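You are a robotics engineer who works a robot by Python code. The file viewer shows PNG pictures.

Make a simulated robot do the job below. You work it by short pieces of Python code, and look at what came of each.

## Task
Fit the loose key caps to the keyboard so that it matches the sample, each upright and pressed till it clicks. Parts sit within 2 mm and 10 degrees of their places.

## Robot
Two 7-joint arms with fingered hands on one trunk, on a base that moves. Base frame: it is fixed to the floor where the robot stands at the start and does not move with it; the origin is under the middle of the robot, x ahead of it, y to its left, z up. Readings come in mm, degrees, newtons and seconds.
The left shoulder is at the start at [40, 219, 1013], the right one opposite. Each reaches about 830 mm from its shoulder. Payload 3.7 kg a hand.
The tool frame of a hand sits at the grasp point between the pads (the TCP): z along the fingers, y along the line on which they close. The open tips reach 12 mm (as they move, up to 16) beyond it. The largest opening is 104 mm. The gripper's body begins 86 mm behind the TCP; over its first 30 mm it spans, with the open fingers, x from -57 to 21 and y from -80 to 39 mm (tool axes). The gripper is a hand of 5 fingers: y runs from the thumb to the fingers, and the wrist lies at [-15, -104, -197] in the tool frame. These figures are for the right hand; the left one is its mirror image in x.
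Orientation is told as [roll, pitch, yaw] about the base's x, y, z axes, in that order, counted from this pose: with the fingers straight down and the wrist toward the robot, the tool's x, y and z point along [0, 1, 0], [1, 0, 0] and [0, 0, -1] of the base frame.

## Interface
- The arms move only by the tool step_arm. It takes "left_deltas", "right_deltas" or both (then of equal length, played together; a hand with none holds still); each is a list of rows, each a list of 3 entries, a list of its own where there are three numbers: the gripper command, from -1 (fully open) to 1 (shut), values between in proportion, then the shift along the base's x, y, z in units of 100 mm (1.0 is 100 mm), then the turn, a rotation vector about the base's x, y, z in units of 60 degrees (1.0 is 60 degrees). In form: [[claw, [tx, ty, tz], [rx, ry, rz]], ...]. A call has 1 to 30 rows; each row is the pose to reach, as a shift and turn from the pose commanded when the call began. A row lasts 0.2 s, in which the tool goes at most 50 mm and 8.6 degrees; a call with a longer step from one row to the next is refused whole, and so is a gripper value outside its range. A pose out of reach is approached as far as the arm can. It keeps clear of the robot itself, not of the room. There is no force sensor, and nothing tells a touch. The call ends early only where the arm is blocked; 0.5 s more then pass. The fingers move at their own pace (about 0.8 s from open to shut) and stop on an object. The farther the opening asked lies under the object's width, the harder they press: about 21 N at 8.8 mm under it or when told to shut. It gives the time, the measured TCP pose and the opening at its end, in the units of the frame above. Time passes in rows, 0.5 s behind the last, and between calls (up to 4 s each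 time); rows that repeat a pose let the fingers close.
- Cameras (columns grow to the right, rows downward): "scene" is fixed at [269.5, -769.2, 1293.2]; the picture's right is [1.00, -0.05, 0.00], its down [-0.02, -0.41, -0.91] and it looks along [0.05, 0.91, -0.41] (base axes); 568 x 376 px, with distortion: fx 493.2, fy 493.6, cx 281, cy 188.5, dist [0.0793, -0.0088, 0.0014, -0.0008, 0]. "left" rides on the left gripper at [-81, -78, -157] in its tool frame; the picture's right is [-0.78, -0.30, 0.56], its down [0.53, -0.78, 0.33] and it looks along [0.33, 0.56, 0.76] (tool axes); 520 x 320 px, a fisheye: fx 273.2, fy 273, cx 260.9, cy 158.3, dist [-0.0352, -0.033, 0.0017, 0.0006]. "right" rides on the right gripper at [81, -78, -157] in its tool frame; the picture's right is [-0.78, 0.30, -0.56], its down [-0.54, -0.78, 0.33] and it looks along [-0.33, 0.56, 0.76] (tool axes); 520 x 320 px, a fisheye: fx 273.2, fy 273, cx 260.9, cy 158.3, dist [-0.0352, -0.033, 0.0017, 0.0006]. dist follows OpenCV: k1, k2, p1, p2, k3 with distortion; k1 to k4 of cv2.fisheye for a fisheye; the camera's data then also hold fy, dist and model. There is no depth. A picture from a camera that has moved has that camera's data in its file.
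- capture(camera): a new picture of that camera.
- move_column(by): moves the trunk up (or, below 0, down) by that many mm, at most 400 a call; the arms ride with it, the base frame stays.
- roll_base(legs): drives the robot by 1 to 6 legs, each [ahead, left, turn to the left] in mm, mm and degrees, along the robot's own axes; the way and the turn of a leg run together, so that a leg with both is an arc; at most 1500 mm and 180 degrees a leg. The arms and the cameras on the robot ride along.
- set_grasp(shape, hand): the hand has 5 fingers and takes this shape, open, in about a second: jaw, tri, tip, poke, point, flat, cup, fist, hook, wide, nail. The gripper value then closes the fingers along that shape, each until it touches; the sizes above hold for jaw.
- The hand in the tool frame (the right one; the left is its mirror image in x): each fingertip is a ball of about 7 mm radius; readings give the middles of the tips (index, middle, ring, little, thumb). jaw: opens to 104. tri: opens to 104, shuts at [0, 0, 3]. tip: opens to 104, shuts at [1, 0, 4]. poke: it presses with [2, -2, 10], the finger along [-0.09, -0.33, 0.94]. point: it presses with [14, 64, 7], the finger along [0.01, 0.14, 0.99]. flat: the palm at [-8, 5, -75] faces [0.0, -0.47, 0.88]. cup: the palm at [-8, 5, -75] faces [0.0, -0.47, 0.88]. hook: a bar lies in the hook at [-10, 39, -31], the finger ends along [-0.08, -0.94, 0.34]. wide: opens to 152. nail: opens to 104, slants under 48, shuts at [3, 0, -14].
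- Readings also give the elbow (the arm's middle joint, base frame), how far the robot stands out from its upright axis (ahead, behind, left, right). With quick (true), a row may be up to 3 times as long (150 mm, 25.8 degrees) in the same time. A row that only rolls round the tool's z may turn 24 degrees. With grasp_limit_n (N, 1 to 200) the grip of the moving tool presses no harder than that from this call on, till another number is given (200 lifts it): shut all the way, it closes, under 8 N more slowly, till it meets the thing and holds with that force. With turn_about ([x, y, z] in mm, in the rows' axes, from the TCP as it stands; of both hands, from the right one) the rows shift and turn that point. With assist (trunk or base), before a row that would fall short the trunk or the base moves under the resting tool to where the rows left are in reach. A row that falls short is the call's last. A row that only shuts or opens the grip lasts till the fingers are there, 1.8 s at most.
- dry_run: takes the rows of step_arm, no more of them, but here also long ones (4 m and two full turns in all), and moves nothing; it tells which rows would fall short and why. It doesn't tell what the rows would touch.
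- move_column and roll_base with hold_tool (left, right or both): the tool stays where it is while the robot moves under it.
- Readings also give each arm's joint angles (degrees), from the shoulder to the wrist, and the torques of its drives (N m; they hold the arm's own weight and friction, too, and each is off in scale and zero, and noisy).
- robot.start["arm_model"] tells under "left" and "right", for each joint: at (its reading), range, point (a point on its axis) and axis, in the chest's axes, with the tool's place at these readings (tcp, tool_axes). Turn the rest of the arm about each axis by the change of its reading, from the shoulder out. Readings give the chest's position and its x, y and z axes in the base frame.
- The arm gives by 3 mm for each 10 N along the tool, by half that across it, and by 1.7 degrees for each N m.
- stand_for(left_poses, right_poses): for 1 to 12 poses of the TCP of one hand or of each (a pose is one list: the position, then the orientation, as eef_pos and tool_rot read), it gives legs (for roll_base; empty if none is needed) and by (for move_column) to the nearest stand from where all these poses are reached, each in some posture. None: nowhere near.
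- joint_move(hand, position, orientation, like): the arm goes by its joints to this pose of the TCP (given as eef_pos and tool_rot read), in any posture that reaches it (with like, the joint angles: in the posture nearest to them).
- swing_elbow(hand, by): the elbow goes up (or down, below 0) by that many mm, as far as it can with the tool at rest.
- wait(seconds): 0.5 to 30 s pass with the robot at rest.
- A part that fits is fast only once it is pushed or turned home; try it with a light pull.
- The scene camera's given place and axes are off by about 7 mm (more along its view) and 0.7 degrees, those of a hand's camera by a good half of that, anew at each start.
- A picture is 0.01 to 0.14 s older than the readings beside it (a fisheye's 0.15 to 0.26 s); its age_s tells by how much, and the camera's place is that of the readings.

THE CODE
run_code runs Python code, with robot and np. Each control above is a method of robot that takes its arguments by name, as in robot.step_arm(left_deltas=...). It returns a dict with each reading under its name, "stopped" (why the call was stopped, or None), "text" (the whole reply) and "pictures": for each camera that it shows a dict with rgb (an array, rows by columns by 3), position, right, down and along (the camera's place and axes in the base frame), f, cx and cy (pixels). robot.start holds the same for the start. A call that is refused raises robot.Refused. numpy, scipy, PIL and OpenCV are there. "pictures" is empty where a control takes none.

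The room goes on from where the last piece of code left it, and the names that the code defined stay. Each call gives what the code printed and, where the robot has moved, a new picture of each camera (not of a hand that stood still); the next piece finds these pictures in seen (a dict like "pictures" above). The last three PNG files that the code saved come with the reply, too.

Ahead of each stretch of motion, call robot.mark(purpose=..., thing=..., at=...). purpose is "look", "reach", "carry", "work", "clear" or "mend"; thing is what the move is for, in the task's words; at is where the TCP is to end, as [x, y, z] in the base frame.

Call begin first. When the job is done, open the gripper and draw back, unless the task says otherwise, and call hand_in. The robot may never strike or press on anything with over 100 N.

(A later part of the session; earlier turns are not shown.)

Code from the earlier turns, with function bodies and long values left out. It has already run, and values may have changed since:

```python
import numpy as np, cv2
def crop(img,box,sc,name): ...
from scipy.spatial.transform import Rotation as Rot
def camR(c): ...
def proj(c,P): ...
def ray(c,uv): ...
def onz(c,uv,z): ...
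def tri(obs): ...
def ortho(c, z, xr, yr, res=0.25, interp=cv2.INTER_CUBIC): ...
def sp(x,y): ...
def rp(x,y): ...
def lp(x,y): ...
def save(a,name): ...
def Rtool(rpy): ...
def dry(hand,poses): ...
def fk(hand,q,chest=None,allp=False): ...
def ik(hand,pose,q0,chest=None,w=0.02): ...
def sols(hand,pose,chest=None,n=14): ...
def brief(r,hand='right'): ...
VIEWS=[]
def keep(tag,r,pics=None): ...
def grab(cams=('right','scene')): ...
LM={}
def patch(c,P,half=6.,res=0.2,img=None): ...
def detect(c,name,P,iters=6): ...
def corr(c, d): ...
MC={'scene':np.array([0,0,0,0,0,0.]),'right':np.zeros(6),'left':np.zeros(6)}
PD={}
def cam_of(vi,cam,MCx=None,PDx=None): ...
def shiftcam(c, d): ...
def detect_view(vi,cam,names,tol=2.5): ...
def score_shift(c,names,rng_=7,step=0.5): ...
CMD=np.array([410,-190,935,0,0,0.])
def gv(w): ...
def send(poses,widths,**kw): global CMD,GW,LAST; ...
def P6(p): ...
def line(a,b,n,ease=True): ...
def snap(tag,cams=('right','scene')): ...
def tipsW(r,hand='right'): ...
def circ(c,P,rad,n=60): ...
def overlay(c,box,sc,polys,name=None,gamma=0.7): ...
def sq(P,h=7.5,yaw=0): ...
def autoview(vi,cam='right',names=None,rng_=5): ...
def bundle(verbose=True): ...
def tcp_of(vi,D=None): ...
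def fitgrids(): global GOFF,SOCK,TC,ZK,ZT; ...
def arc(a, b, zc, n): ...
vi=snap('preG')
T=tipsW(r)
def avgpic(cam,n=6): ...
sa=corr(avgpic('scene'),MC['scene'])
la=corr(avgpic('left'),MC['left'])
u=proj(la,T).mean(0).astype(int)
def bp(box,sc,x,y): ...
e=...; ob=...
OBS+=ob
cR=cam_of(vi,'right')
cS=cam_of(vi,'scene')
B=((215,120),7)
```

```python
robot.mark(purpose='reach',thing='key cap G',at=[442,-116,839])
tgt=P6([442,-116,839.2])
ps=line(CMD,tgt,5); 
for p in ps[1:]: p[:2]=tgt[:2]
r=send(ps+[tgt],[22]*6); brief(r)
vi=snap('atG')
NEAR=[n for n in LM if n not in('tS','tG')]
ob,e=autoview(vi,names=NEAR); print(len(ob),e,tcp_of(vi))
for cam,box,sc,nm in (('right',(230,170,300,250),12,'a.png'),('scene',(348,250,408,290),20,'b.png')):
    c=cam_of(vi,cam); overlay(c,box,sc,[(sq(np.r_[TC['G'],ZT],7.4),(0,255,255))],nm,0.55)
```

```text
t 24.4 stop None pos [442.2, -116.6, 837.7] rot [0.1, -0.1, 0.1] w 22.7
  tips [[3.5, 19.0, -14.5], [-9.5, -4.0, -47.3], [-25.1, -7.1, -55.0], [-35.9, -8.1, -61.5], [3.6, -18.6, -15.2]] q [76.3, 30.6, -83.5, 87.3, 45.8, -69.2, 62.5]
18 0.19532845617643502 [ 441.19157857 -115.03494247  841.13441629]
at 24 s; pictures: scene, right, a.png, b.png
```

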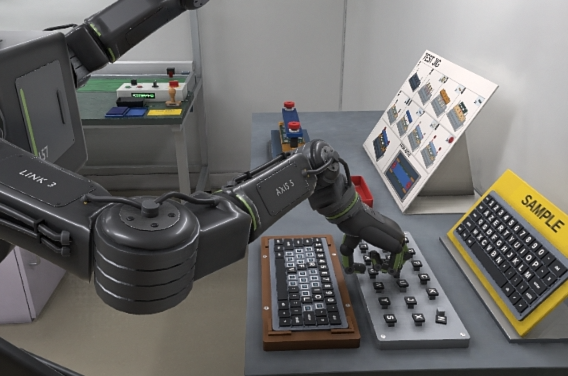

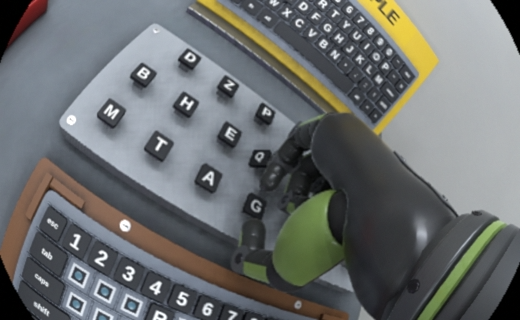

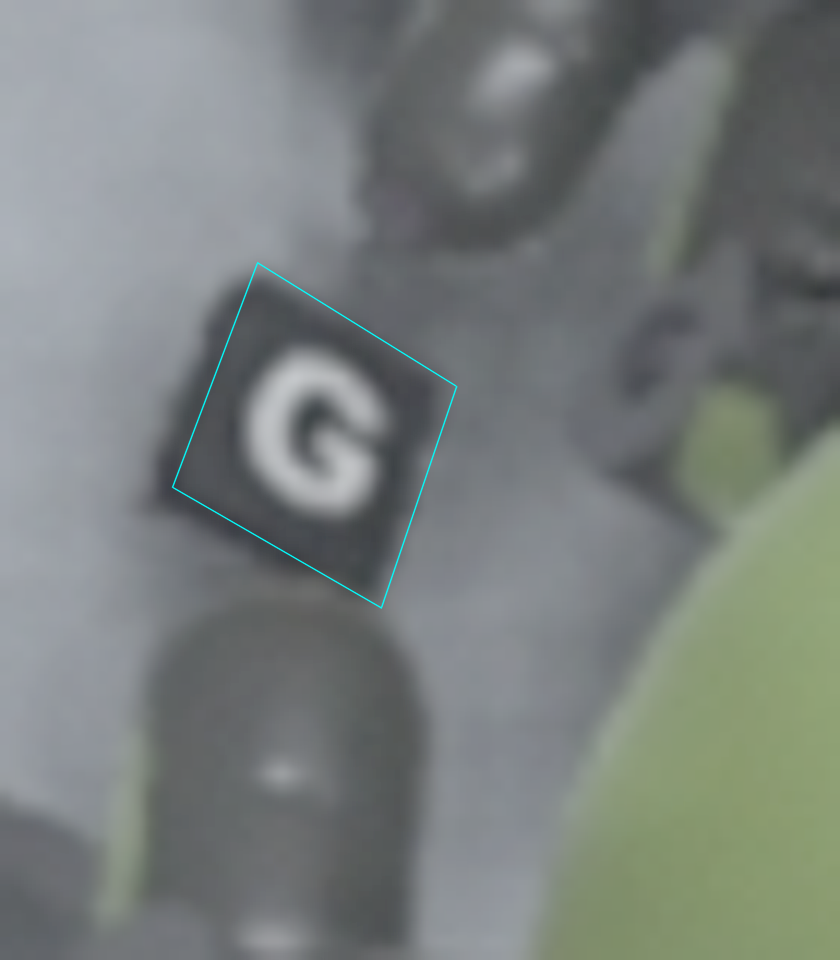

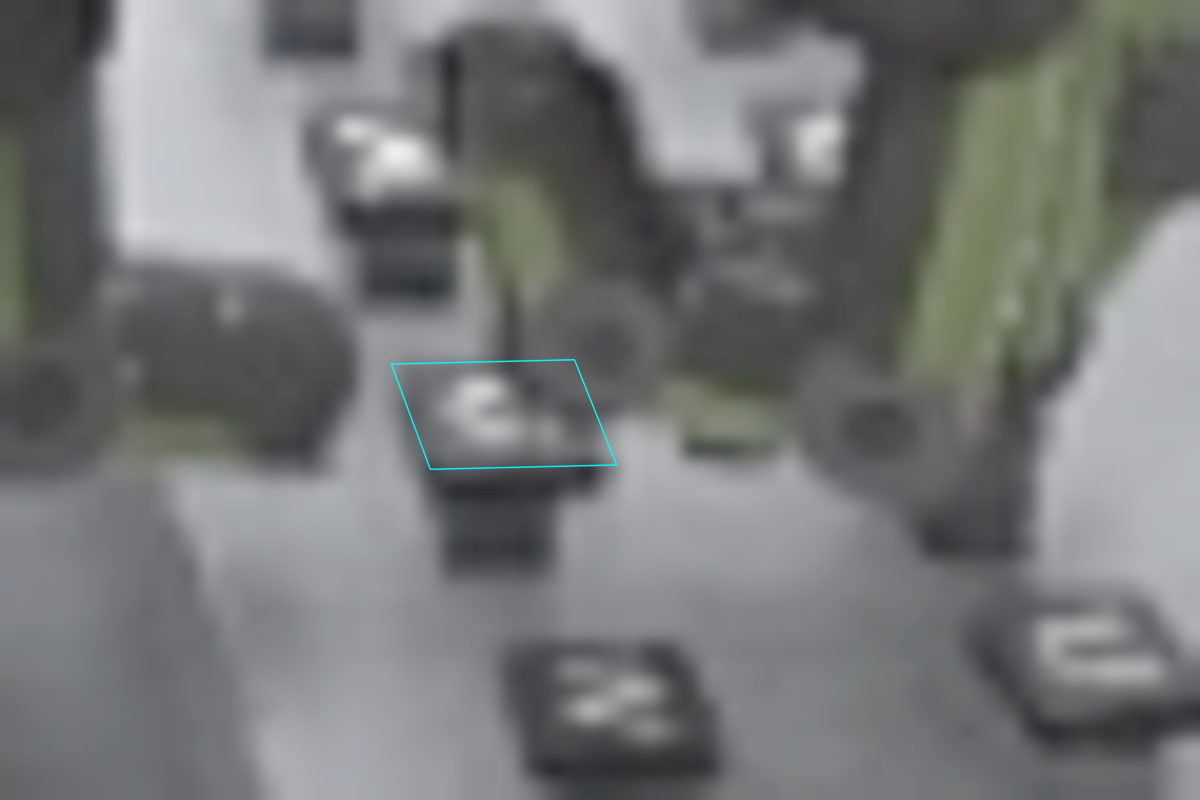

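```python
for o in ob: print(o[2],(proj(cam_of(vi,'right'),LM[o[2]])-o[3]).round(2),end='; ')
print(PD[(vi,'right')].round(2))
r=robot.wait(seconds=0.5); LAST=r; brief(r)
vi=snap('atG2')
ob,e=autoview(vi,names=NEAR); print(len(ob),e,tcp_of(vi),PD[(vi,'right')].round(2))
for o in ob: print(o[2],(proj(cam_of(vi,'right'),LM[o[2]])-o[3]).round(2),end='; ')
```

```text
tD [0.12 0.04]; tZ [-0.01  0.05]; tP [-0.04 -0.14]; tB [0.04 0.01]; tH [-0.   -0.09]; tE [-0.    0.09]; tM [0.06 0.05]; tT [-0.02 -0.08]; tA [-0.03 -0.02]; k1 [-0.05 -0.19]; k2 [-0.02 -0.08]; k3 [ 0.1  -0.05]; k4 [-0.15 -0.08]; k5 [-0.09 -0.09]; dA [0.06 0.22]; dZ [-0.3   0.51]; dE [0.02 0.69]; dQ [0.3  0.48]; [-0.72  0.05  1.64  0.1   0.08  0.07]
t 24.9 stop None pos [442.1, -116.5, 837.8] rot [0.1, -0.1, 0.1] w 22.7
  tips [[3.5, 19.0, -14.5], [-9.5, -4.0, -47.3], [-25.1, -7.1, -55.0], [-35.9, -8.1, -61.5], [3.6, -18.6, -15.2]] q [76.3, 30.6, -83.5, 87.3, 45.8, -69.3, 62.5]
18 0.18261848781666792 [ 441.18343381 -114.88218092  839.7927355 ] [-0.63  0.11  0.2   0.05  0.04  0.05]
tD [0.14 0.04]; tZ [-0.01  0.03]; tP [-0.   -0.03]; tB [ 0.02 -0.05]; tH [-0.12 -0.01]; tE [0.09 0.07]; tM [0.03 0.05]; tT [ 0.01 -0.01]; tA [-0.08 -0.14]; k1 [-0.05 -0.21]; k2 [-0.01 -0.13]; k3 [ 0.11 -0.06]; k4 [-0.14 -0.11]; k5 [-0.11 -0.05]; dA [0.15 0.16]; dZ [-0.23  0.44]; dE [0.01 0.63]; dQ [0.26 0.49];
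at 25 s; pictures: scene
```

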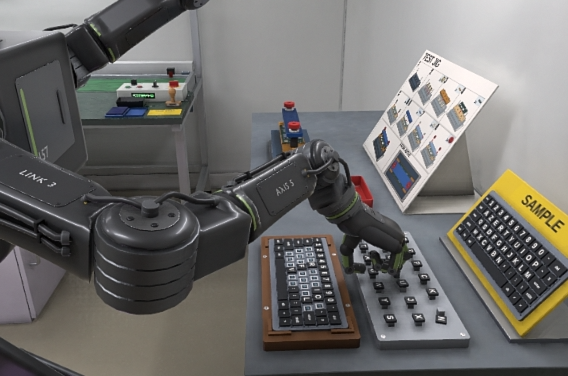

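```python
r=send([CMD.copy()],[0],grasp_limit_n=5); brief(r)
r=robot.wait(seconds=0.5); LAST=r; brief(r)
vi=snap('gripG')
NEAR=[n for n in LM if n not in('tS','tG') and n[0]!='d']
ob,e=autoview(vi,names=NEAR); print(len(ob),e,tcp_of(vi))
for cam,box,sc,nm in (('right',(230,170,300,250),12,'a.png'),('scene',(348,250,408,290),20,'b.png')):
    c=cam_of(vi,cam); overlay(c,box,sc,[(sq(np.r_[TC['G'],ZT],7.4),(0,255,255))],nm,0.55)
```

```text
t 26.2 stop None pos [442.1, -116.5, 838.1] rot [0.1, -0.1, 0.1] w 10.1
  tips [[2.8, 10.5, -14.5], [-9.3, -3.4, -50.1], [-24.8, -7.4, -59.3], [-35.5, -7.1, -64.5], [2.8, -14.2, -14.5]] q [76.3, 30.6, -83.5, 87.3, 45.8, -69.3, 62.5]
t 26.7 stop None pos [442.2, -116.6, 838.1] rot [0.1, -0.1, 0.1] w 10.0
  tips [[3.7, 10.5, -14.3], [-8.6, -3.8, -54.9], [-24.4, -7.4, -62.2], [-35.5, -6.4, -67.9], [2.8, -14.2, -14.5]] q [76.3, 30.6, -83.5, 87.3, 45.9, -69.3, 62.5]
14 0.059351702309314844 [ 441.27231803 -114.8683989   840.15984628]
at 27 s; pictures: scene, right, a.png, b.png
```

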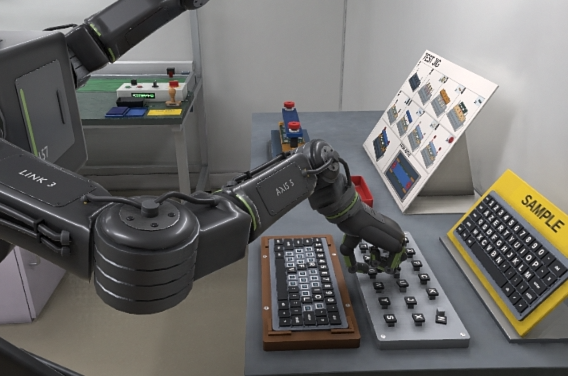

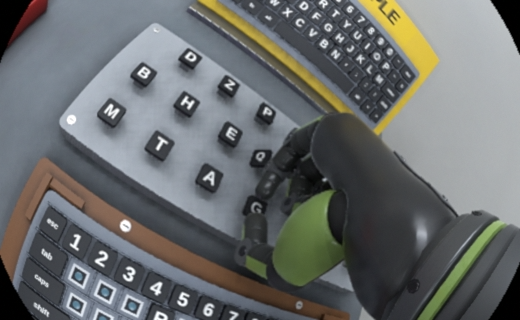

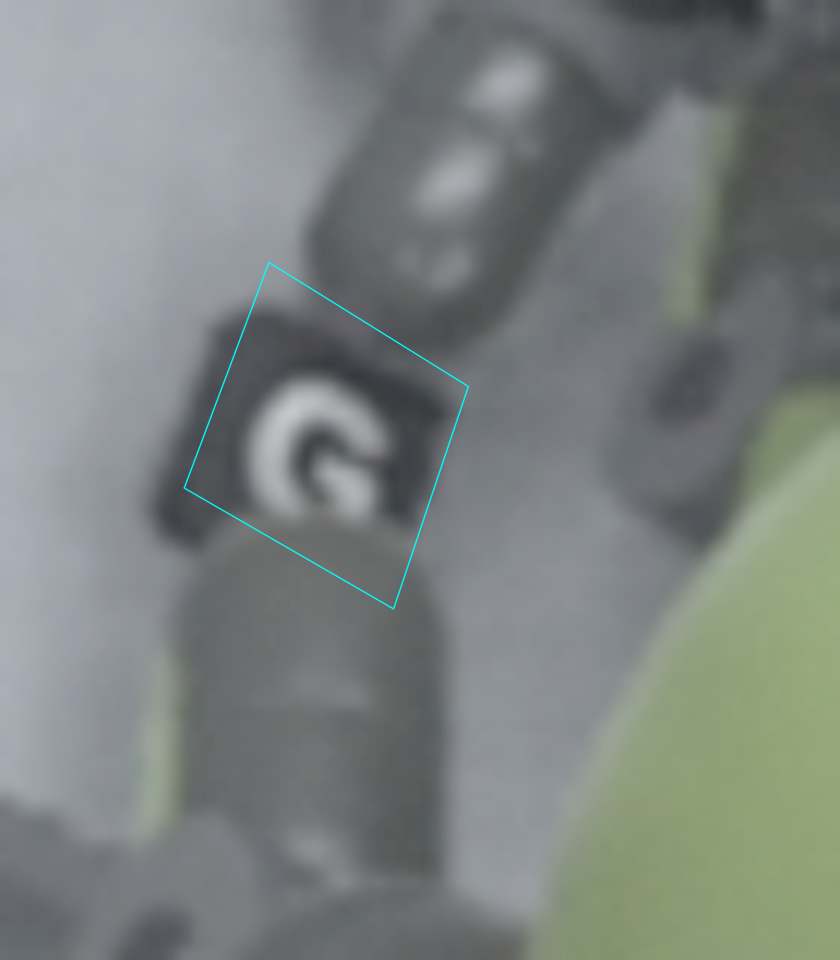

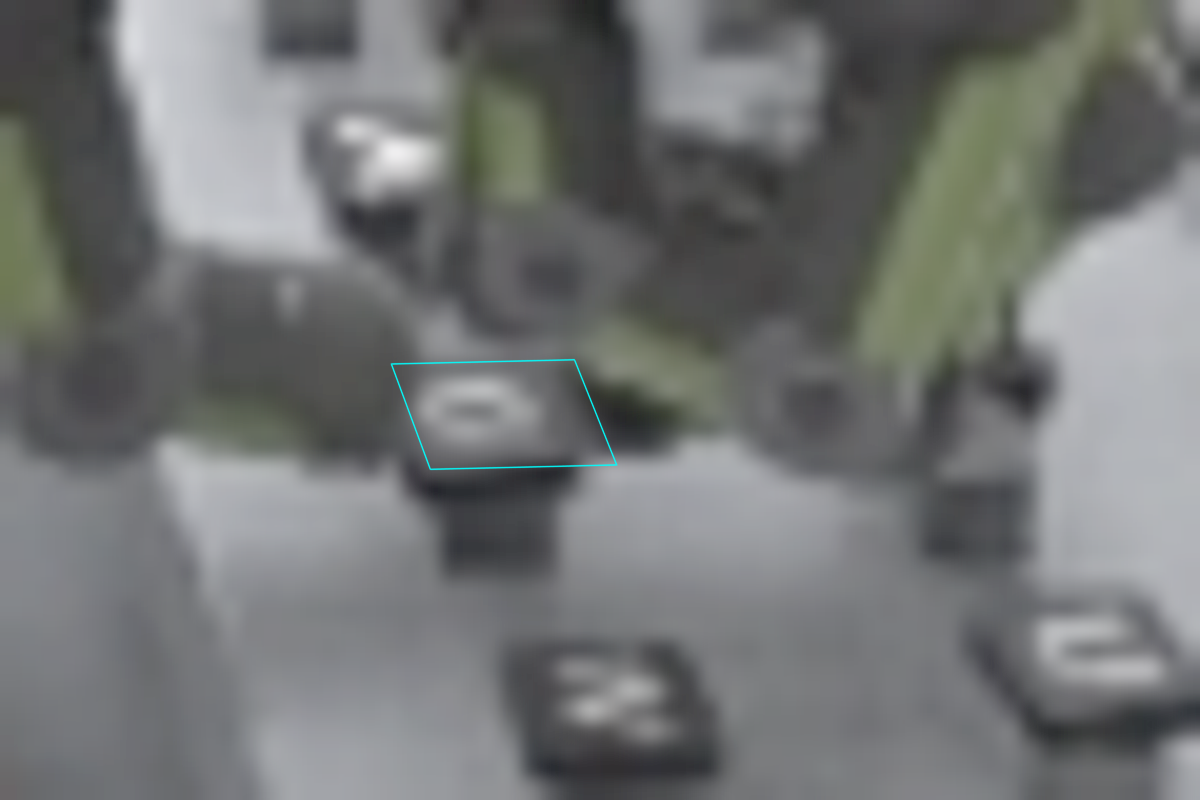

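```python
robot.mark(purpose='carry',thing='key cap G',at=[331,-107,837])
p0=CMD.copy()
r=send([p0+[0,0,z,0,0,0] for z in (2,7,13,16)],[0]*4); brief(r)
if r['right_width']>6:
    d=SOCK['G']-TC['G']+[2,0]; tgt=np.r_[p0[:2]+d,p0[2]+ZK-ZT+9,0,0,0]
    ps=line(CMD,tgt,7)
    for i,p in enumerate(ps): p[2]=CMD[2]+(tgt[2]-CMD[2])*[0,0,0,0.1,0.4,0.8,1][i]
    r=send(ps,[0]*7); brief(r)
    r=robot.wait(seconds=0.5); LAST=r; brief(r)
vi=snap('overG')
ob,e=autoview(vi,names=NEAR); print(len(ob),e,tcp_of(vi),CMD)
def view2(vi,P,polys=(),gamma=.55):
    ims=[]
    for cam,hw,sc in (('right',34,11),('scene',22,17)):
        c=cam_of(vi,cam); u=proj(c,np.array(P,float)).round().astype(int)
        ims.append(overlay(c,(u[0]-hw,u[1]-hw,u[0]+hw,u[1]+hw),sc,list(polys),None,gamma))
    save(np.hstack(ims),'a.png')
view2(vi,np.r_[SOCK['G'],ZK+9],[(sq(np.r_[SOCK['G'],ZK+9],7.4),(0,255,255))])
```

```text
t 27.8 stop None pos [441.9, -115.0, 854.9] rot [0.1, -0.3, 0.1] w 10.0
  tips [[3.7, 10.5, -14.3], [-8.5, -3.0, -57.1], [-25.3, -6.2, -64.4], [-36.8, -6.1, -68.4], [2.8, -14.2, -14.5]] q [77.6, 30.8, -82.6, 88.0, 47.1, -70.9, 61.9]
t 29.6 stop None pos [329.8, -107.4, 843.0] rot [0.1, -0.3, 0.1] w 10.0
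  tips [[3.7, 10.5, -14.3], [-8.5, -3.0, -57.1], [-25.3, -6.2, -64.4], [-36.8, -6.1, -68.4], [2.8, -14.2, -14.5]] q [73.4, 38.3, -84.6, 114.3, 39.9, -81.7, 77.7]
t 30.1 stop None pos [330.0, -107.7, 843.0] rot [0.1, -0.2, 0.1] w 10.0
  tips [[3.7, 10.5, -14.3], [-8.5, -3.0, -57.1], [-25.3, -6.2, -64.4], [-36.8, -6.1, -68.4], [2.8, -14.2, -14.5]] q [73.5, 38.3, -84.5, 114.3, 40.0, -81.7, 77.6]
20 0.12208107682383766 [ 330.54255588 -106.40291643  843.8781726 ] [ 332.08568034 -107.36347953  843.27198868    0.            0.
    0.        ]
at 30 s; pictures: scene, right, a.png
```

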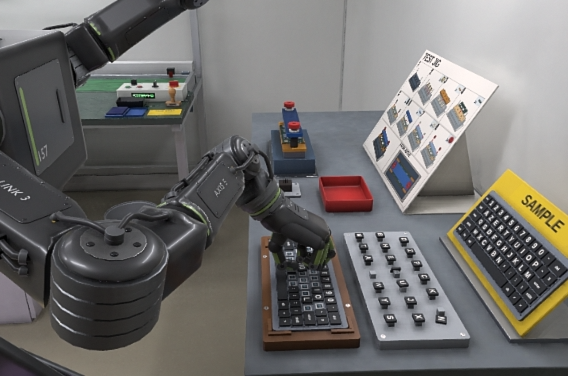

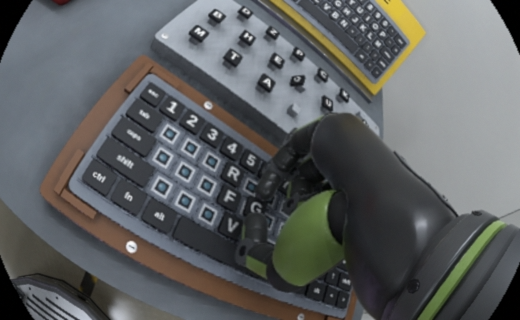

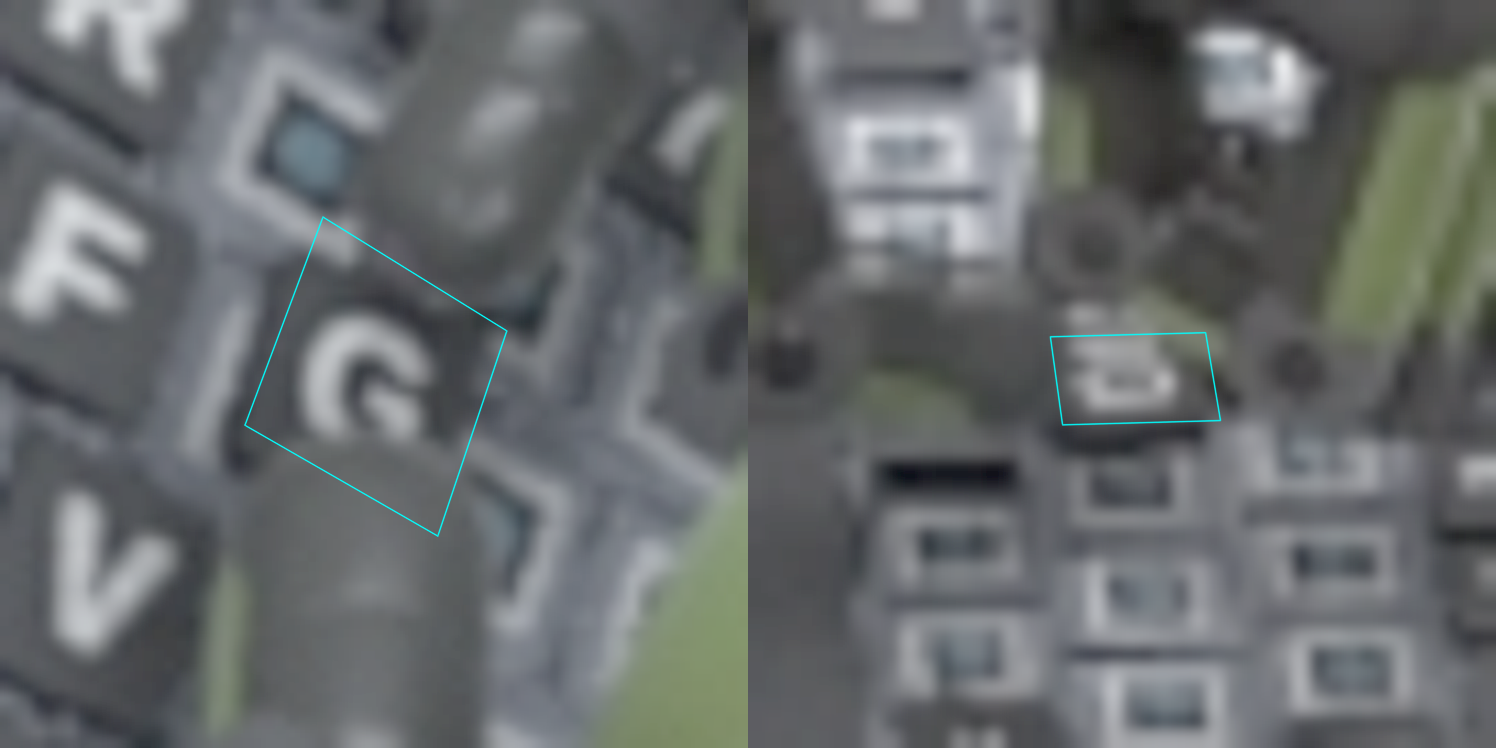

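```python
HANDPOLY=np.array([(335,108),(298,116),(280,135),(260,163),(250,188),(240,215),(232,245),(230,270),(262,287),(300,300),(345,278),(378,312),(395,330),(530,330),(530,205),(460,205),(400,143),(360,113)],np.float32)
def visible(c,P,half=6.5,poly=None):
    poly=HANDPOLY if poly is None else poly
    uv=proj(c,np.r_[sq(P,half),[P]])
    if np.any(np.hypot(uv[:,0]-260.9,uv[:,1]-158.3)>268) or uv.min()<2 or uv[:,1].max()>317: return False
    return all(cv2.pointPolygonTest(poly,(float(u),float(v)),False)<0 for u,v in uv)
GONE={'tG'}
def locate(vi,poly=None,keepobs=False):
    c=corr(VIEWS[vi]['pics']['right'],MC['right'])
    nm=[n for n in LM if n not in GONE and n[0]!='d' and visible(c,LM[n],7.5,poly)]
    ob,e=autoview(vi,names=nm,rng_=3.5)
    if keepobs: OBS.extend(ob)
    VIEWS[vi]['ob']=ob
    return tcp_of(vi),len(ob),round(e,2)
TPL={}
def make_tpl(k,vi,P=None,yaw=0):
    c=cam_of(vi,'right'); P=detect(c,'t'+k,LM['t'+k]) if P is None else P
    g=np.arange(5.6,-5.61,-0.2); U,V=np.meshgrid(g,g,indexing='ij')
    R=Rot.from_euler('z',yaw,degrees=True).as_matrix()
    W=P+(np.stack([U-GOFF[k][0],V-GOFF[k][1],0*U],-1))@R.T
    uv=proj(c,W).astype(np.float32); T=cv2.remap(c['rgb'].astype(np.float32).mean(-1),uv[...,0],uv[...,1],cv2.INTER_CUBIC)
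    TPL[k]=(np.stack([U,V,0*U],-1).reshape(-1,3),T.ravel()); return T
def fitcap(vi,k,C0,yaw0=0,held=True,srch=3):
    # centre (x,y) and yaw of a cap whose top is at height C0[2]
    c=cam_of(vi,'right'); g=c['rgb'].astype(np.float32).mean(-1); Uv,T=TPL[k]
    def samp(x,U):
        W=np.array([x[0],x[1],C0[2]])+U@Rot.from_euler('z',x[2],degrees=True).as_matrix().T
        uv=proj(c,W); from scipy.ndimage import map_coordinates
        return map_coordinates(g,[uv[:,1],uv[:,0]],order=1),uv
    x=np.array([C0[0],C0[1],yaw0],float)
    m=np.ones(len(T),bool)
    if held: m=Uv[:,0]>-2.0
    def cost(x):
        s,_=samp(x,Uv[m]); return -np.corrcoef(s,T[m])[0,1]
    best=min(((cost(x+[a,b,0]),a,b) for a in np.arange(-srch,srch+.1,.6) for b in np.arange(-srch,srch+.1,.6)))
    x=x+[best[1],best[2],0]
    from scipy.optimize import minimize
    s=minimize(cost,x,method='Nelder-Mead',options=dict(initial_simplex=np.array([x,x+[.4,0,0],x+[0,.4,0],x+[0,0,3]]),xatol=.01,fatol=1e-5))
    return s.x,-s.fun
print(locate(vi))
vG=[i for i,v in enumerate(VIEWS) if v['tag']=='atG2'][0]; vg=vG+1
print(locate(vG),locate(vg)); make_tpl('G',vG)
print('on post',fitcap(vG,'G',np.r_[TC['G'],ZT],held=False),TC['G'])
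x,q=fitcap(vg,'G',np.r_[TC['G'],ZT]); print('gripped',x,q,x[:2]-tcp_of(vg)[:2],ZT-tcp_of(vg)[2])
H=ZT-tcp_of(vg)[2]
x,q=fitcap(vi,'G',np.r_[SOCK['G'],tcp_of(vi)[2]+H]); print('carried',x,q,x[:2]-tcp_of(vi)[:2],'to go',SOCK['G']-x[:2],tcp_of(vi)[2]+H-ZK)
```

```text
(array([ 330.50116051, -106.38475149,  843.89245641]), 17, np.float64(0.1))
(array([ 441.19331373, -114.87259237,  839.77170629]), 14, np.float64(0.06)) (array([ 441.2724099 , -114.86835239,  840.15995807]), 14, np.float64(0.06))
on post (array([ 4.42638865e+02, -1.11596749e+02,  1.04842600e-01]), np.float64(0.9976040114219508)) [ 442.60425475 -111.63442194]
gripped [ 440.75098358 -111.58745308    4.92298368] 0.9824967801005529 [-0.52142632  3.28089931] 7.436280311975565
carried [ 329.54468251 -102.68220237    6.75684106] 0.9789967764649803 [-0.956478    3.70254912] to go [ 1.14525258 -0.31569911] 8.660509658867454
at 30 s; pictures: none, as the robot has not moved
```

```python
def sceneP(vi,P):
    c=cam_of(vi,'scene'); Q=detect(c,'t',P); return None if Q is None else proj(c,Q)
uvR=proj(cam_of(vi,'right'),np.r_[x[:2]+GOFF['G'],tcp_of(vi)[2]+H])
robot.mark(purpose='carry',thing='key cap G',at=[332.5,-107.3,837.5])
tgt=CMD+[0.4,0.05,-5.7,0,0,-6]
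ps=line(CMD,tgt,3); ps[1][[0,1,5]]=tgt[[0,1,5]]
r=send(ps,[0]*3); r=robot.wait(seconds=0.5); LAST=r; brief(r)
vi=snap('atsockG'); print(locate(vi),CMD)
for H in (6.7,7.4):
    x,q=fitcap(vi,'G',np.r_[SOCK['G'],tcp_of(vi)[2]+H]); print(x,q,'to go',SOCK['G']-x[:2],tcp_of(vi)[2]+H-ZK)
view2(vi,np.r_[SOCK['G'],ZK+2],[(sq(np.r_[SOCK['G'],ZK+2.3],7.4),(0,255,255))])
```

```text
t 31.7 stop None pos [331.4, -106.8, 836.2] rot [0.0, 0.0, -5.9] w 9.8
  tips [[3.0, 11.1, -13.4], [-8.5, -3.0, -57.1], [-24.8, -5.2, -64.0], [-36.8, -6.1, -68.4], [3.5, -13.9, -15.7]] q [72.5, 36.3, -84.4, 113.2, 38.4, -85.9, 83.0]
(array([ 330.83357871, -107.1481226 ,  838.35819532]), 16, np.float64(0.13)) [ 332.48568034 -107.31347953  837.57198868    0.            0.
   -6.        ]
[ 331.19387384 -103.25242139   -0.41897786] 0.978671176733252 to go [-0.50393875  0.25451992] 2.389968261496165
[ 3.30878777e+02 -1.02873733e+02 -2.35184704e-01] 0.9789464201165481 to go [-0.18884221 -0.12416876] 3.0899682614960966
at 32 s; pictures: scene, right, a.png
```

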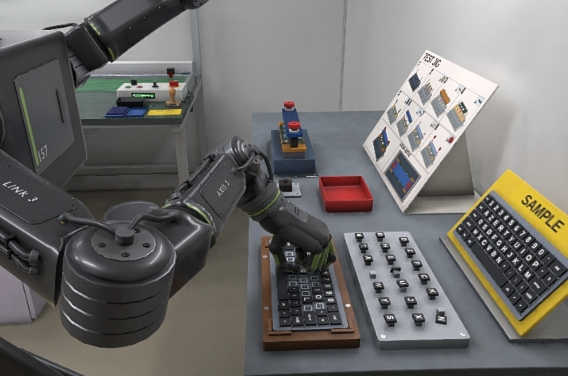

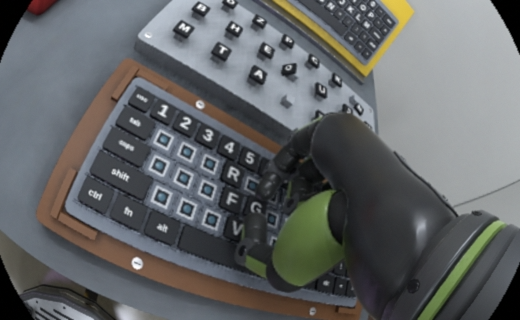

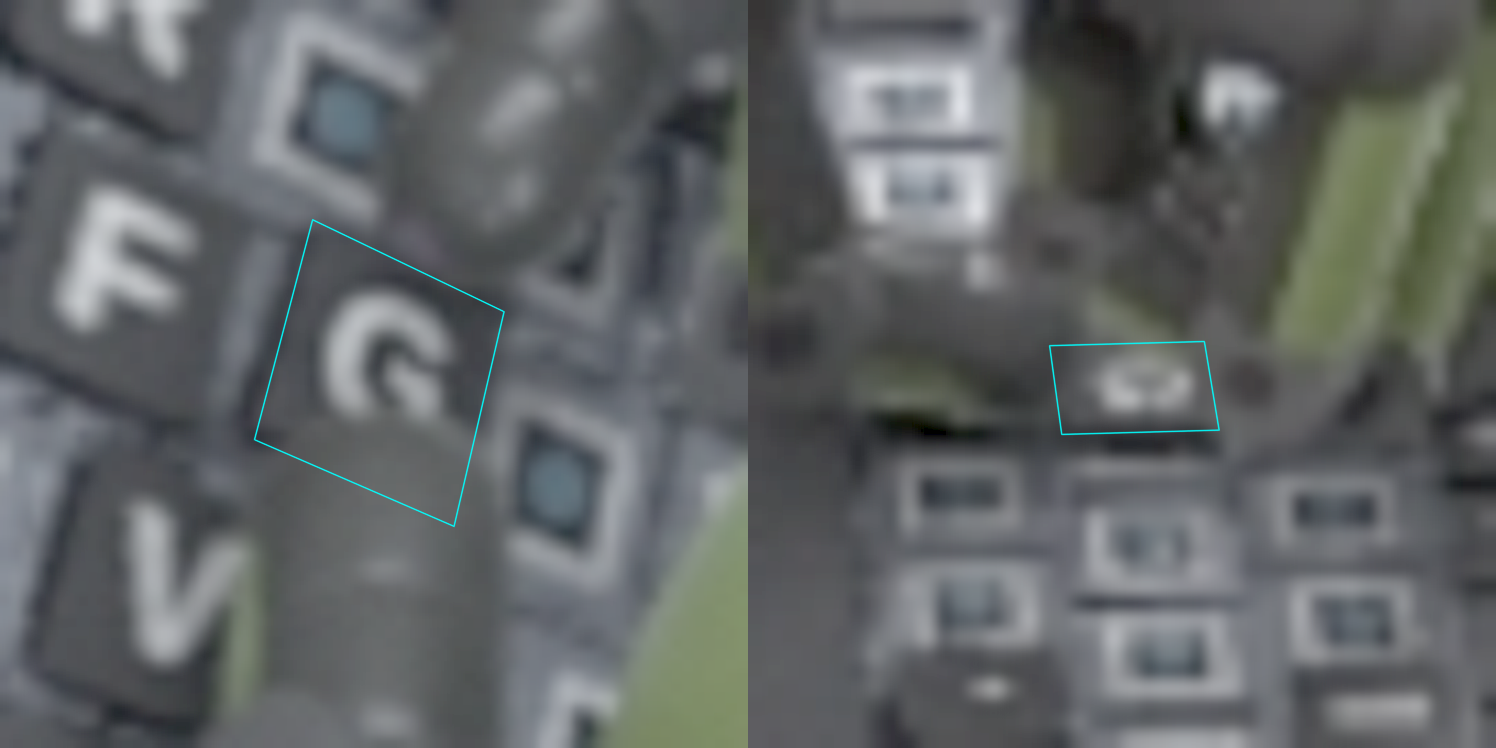

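```python
robot.mark(purpose='clear',thing='key cap G',at=[float(v) for v in CMD[:3]+[0,0,14]])
p0=CMD.copy()
r=send([p0,p0+[0,0,1,0,0,0],p0+[0,0,7,0,0,0],p0+[0,0,14,0,0,0]],[20]*4); r=robot.wait(seconds=0.5); LAST=r; brief(r)
vi=snap('relG'); print(locate(vi),CMD)
for dz in (0,1,2):
    x,q=fitcap(vi,'G',np.r_[SOCK['G'],ZK+dz],held=False); print(dz,x,q,'off',x[:2]-SOCK['G'])
view2(vi,np.r_[SOCK['G'],ZK+2],[(sq(np.r_[SOCK['G'],ZK+1],7.4),(0,255,255))])
```

```text
t 34.0 stop None pos [331.4, -107.0, 851.9] rot [0.0, 0.0, -5.9] w 20.2
  tips [[2.0, 17.0, -12.6], [-9.5, -3.8, -48.1], [-24.8, -6.3, -55.9], [-36.0, -7.4, -62.0], [2.8, -18.6, -14.8]] q [73.7, 36.4, -83.2, 113.9, 40.2, -87.3, 82.4]
(array([ 330.98440284, -107.09605373,  852.49511027]), 19, np.float64(0.11)) [ 332.48568034 -107.31347953  851.57198868    0.            0.
   -6.        ]
0 [ 331.34978977 -103.65133726    0.38640208] 0.9846873078361005 off [ 0.65985468 -0.65343578]
1 [ 3.30961810e+02 -1.03160344e+02  2.57806434e-01] 0.9849699803928859 off [ 0.27187457 -0.16244277]
2 [ 3.30573640e+02 -1.02668567e+02  3.84562465e-02] 0.9848420544826132 off [-0.11629543  0.32933411]
at 34 s; pictures: scene, right, a.png
```

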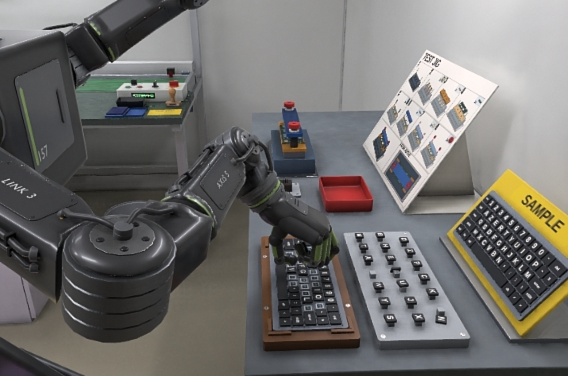

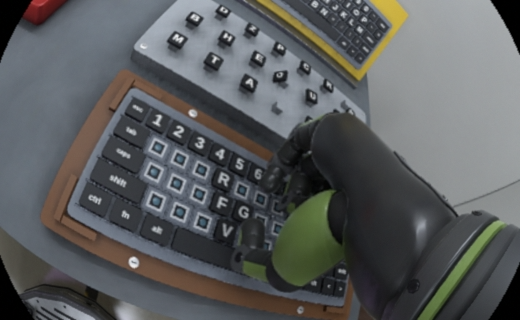

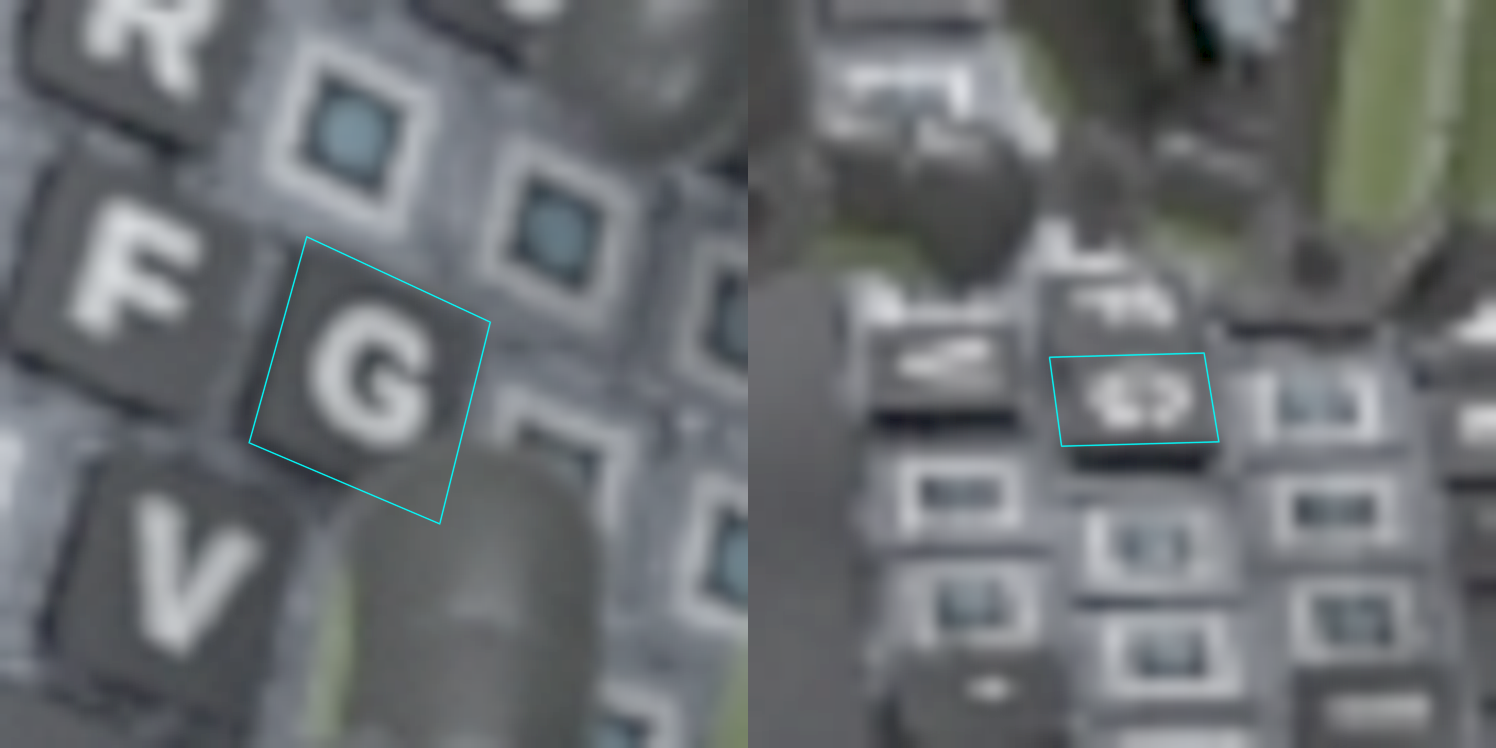

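```python
sm=lambda u:(lambda v:v*v*(3-2*v))(np.clip(u,0,1))
def fly(a,b,zc,tup=3.,tdn=3.5,lead=1.6):
    a=P6(a); b=P6(b); d=np.linalg.norm((b-a)[:2]); ang=np.abs((b-a)[3:]).max()
    nl=max(3.5,d/26.,ang/5.); up=zc-a[2]>1.5
    t0=lead if up else 0.; te=t0+nl; ts=te-1.4; n=int(np.ceil(ts+tdn)); out=[]
    for t in range(1,n+1):
        p=a+(b-a)*sm((t-t0)/nl); p[2]=a[2]+(zc-a[2])*sm(t/tup)+(b[2]-zc)*sm((t-ts)/(n-ts)); out.append(p)
    return out
OFFS=[(np.array([442,-116,839.2]),np.array([-0.8,1.1,0.6])),(np.array([332.5,-107.3,837.6]),np.array([-1.6,0.5,0.75])),(np.array([442,-226.4,853.3]),np.array([-0.8,0.55,1.1]))]
def offs(p):
    w=np.array([1/(np.linalg.norm((o[0]-p[:3])[:2])**2+30**2)**2 for o in OFFS]); return (w[:,None]*np.array([o[1] for o in OFFS])).sum(0)/w.sum()
def look(tag,wait=0.5,poly=None,learn=True):
    global LAST
    if wait: LAST=robot.wait(seconds=wait)
    vi=snap(tag); T,n,e=locate(vi,poly)
    if learn and n>=5 and e<.2: OFFS.append((CMD[:3].copy(),T-CMD[:3]))
    print(tag,'t',LAST['time_s'],'tcp',T.round(2),'off',(T-CMD[:3]).round(2),'n',n,'rms',e,'w',LAST['right_width'])
    return vi,T
def Rz(a): return Rot.from_euler('z',a,degrees=True).as_matrix()
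INH=np.array([-0.55,3.4,7.6]); TW=6.; WOPEN=20
CAP={k:np.r_[TC[k],ZT,0] for k in TC if k not in 'QNU'}
CAP['S'][:2]=LM['tS'][:2]-GOFF['S']
def best_tpl(k):
    best=None
    for i,v in enumerate(VIEWS):
        if (i,'right') not in PD or i<2 or (k=='S' and i<7): continue
        c=cam_of(i,'right')
        if visible(c,LM['t'+k],6.5):
            dv=LM['t'+k]-c['position']; s=np.linalg.norm(dv)**2/abs(dv[2])
            if best is None or s<best[0]: best=(s,i)
    if best is None: best=(0,1)
    make_tpl(k,best[1]); return best
def reach(k,zc=854.):
    C=CAP[k]; yaw=C[3]-TW; T=C[:3]-Rz(yaw)@INH; tgt=np.r_[T-offs(T),0,0,yaw]
    robot.mark(purpose='reach',thing='key cap '+k,at=[float(v) for v in tgt[:3]])
    ps=fly(CMD,tgt,zc); send(ps,[WOPEN]*len(ps))
    vi,Tm=look('at'+k); err=T-Tm; print('  err',err.round(2))
    return vi,err
def grip(k,err):
    global PICK
    rows=[]
    if abs(err[2])>.45 or np.abs(err[:2]).max()>1.0: rows=[CMD+np.r_[err,0,0,0]]*2
    PICK=dict(k=k,T=tcp_of(len(VIEWS)-1)+(err if rows else 0))
    p=rows[-1] if rows else CMD.copy()
    r=send(rows+[p],[WOPEN]*len(rows)+[0],grasp_limit_n=5); print('  grip w',r['right_width'],'corr',bool(rows))
    return r['right_width']
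HREL=3.4; HH=7.0
def carry(k,zc=855.,above=5.):
    GONE.add('t'+k)
    yaw=-TW; T=np.r_[SOCK[k],ZK+HREL+above]-Rz(yaw)@np.r_[INH[:2],HH]; tgt=np.r_[T-offs(T),0,0,yaw]
    robot.mark(purpose='carry',thing='key cap '+k,at=[float(v) for v in tgt[:3]-[0,0,above]])
    ps=fly(CMD,tgt,zc,tup=4.,tdn=2.6,lead=2.6); send(ps,[0]*len(ps))
    vi,Tm=look('over'+k)
    x,q=fitcap(vi,k,np.r_[SOCK[k],Tm[2]+HH]); print('  cap',x.round(2),'q',round(q,3),'in hand',(Rz(-yaw)[:2,:2]@(x[:2]-Tm[:2])).round(2))
    return vi,Tm,x,q
def setdown(k,Tm,x,hrel=None):
    hrel=HREL if hrel is None else hrel
    dy=-x[2] if abs(x[2])>1.5 else 0.
    v=Rz(dy)[:2,:2]@(x[:2]-Tm[:2]); T=np.r_[SOCK[k]-v,ZK+hrel-HH]
    tgt=CMD+np.r_[T-Tm,0,0,dy]; ps=line(CMD,tgt,3)
    ps[0][[0,1,5]]=(CMD+.6*(tgt-CMD))[[0,1,5]]; ps[1][[0,1,5]]=tgt[[0,1,5]]
    send(ps+[tgt],[0]*4)
def release(k):
    p0=CMD.copy(); robot.mark(purpose='clear',thing='key cap '+k,at=[float(v) for v in CMD[:3]+[0,0,15]])
    send([p0,p0+[0,0,1,0,0,0],p0+[0,0,7,0,0,0],p0+[0,0,15,0,0,0]],[WOPEN]*4)
print(best_tpl('A'))
vi,err=reach('A')
print(fitcap(vi,'A',CAP['A'][:3],held=False),CAP['A'])
view2(vi,CAP['A'][:3],[(sq(CAP['A'][:3],7.4),(0,255,255))])
```

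```text
(np.float64(198.36778974563975), 9)
atA t 36.7 tcp [442.26 -77.41 840.16] off [-1.3   0.82  0.77] n 7 rms 0.09 w 20.2
  err [ 0.48  0.25 -0.16]
(array([ 4.42426825e+02, -7.38452890e+01, -8.52658267e-02]), np.float64(0.9845465600509024)) [442.54875025 -73.71709734 847.59623838   0.        ]
at 37 s; pictures: scene, right, a.png
```

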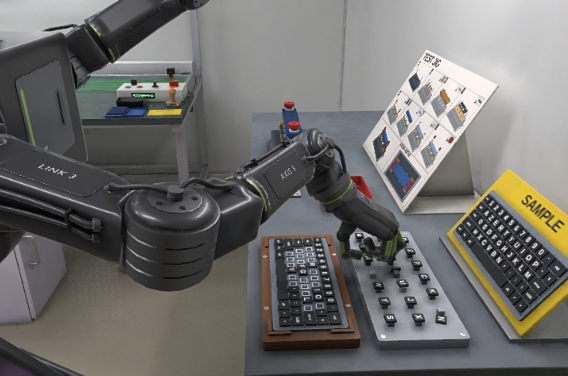

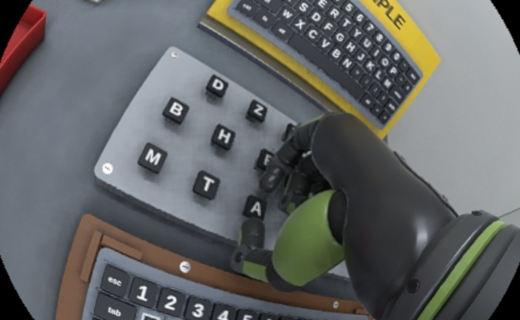

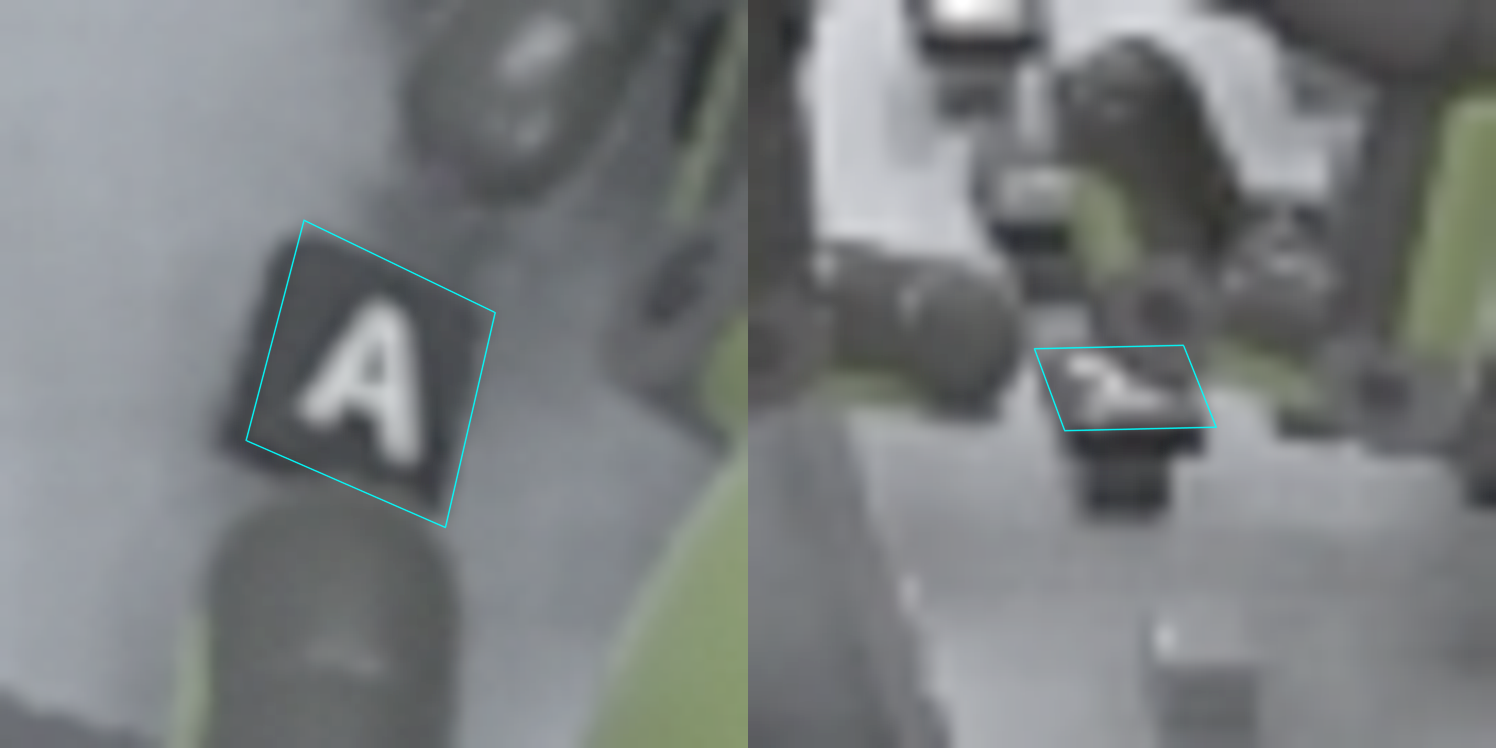

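```python
w=grip('A',err)
if 8<w<12.5:
    vi,Tm,x,q=carry('A')
    view2(vi,np.r_[x[:2],Tm[2]+HH],[(sq(np.r_[x[:2],Tm[2]+HH],7.4,x[2]),(0,255,255))])
```

```text
grip w 10.1 corr False
overA t 41.0 tcp [349.75 -32.59 844.61] off [0.26 0.41 1.29] n 7 rms 0.17 w 9.4
  cap [349.29 -28.52  -3.11] q 0.976 in hand [-0.88  4.  ]
at 41 s; pictures: scene, right, a.png
```

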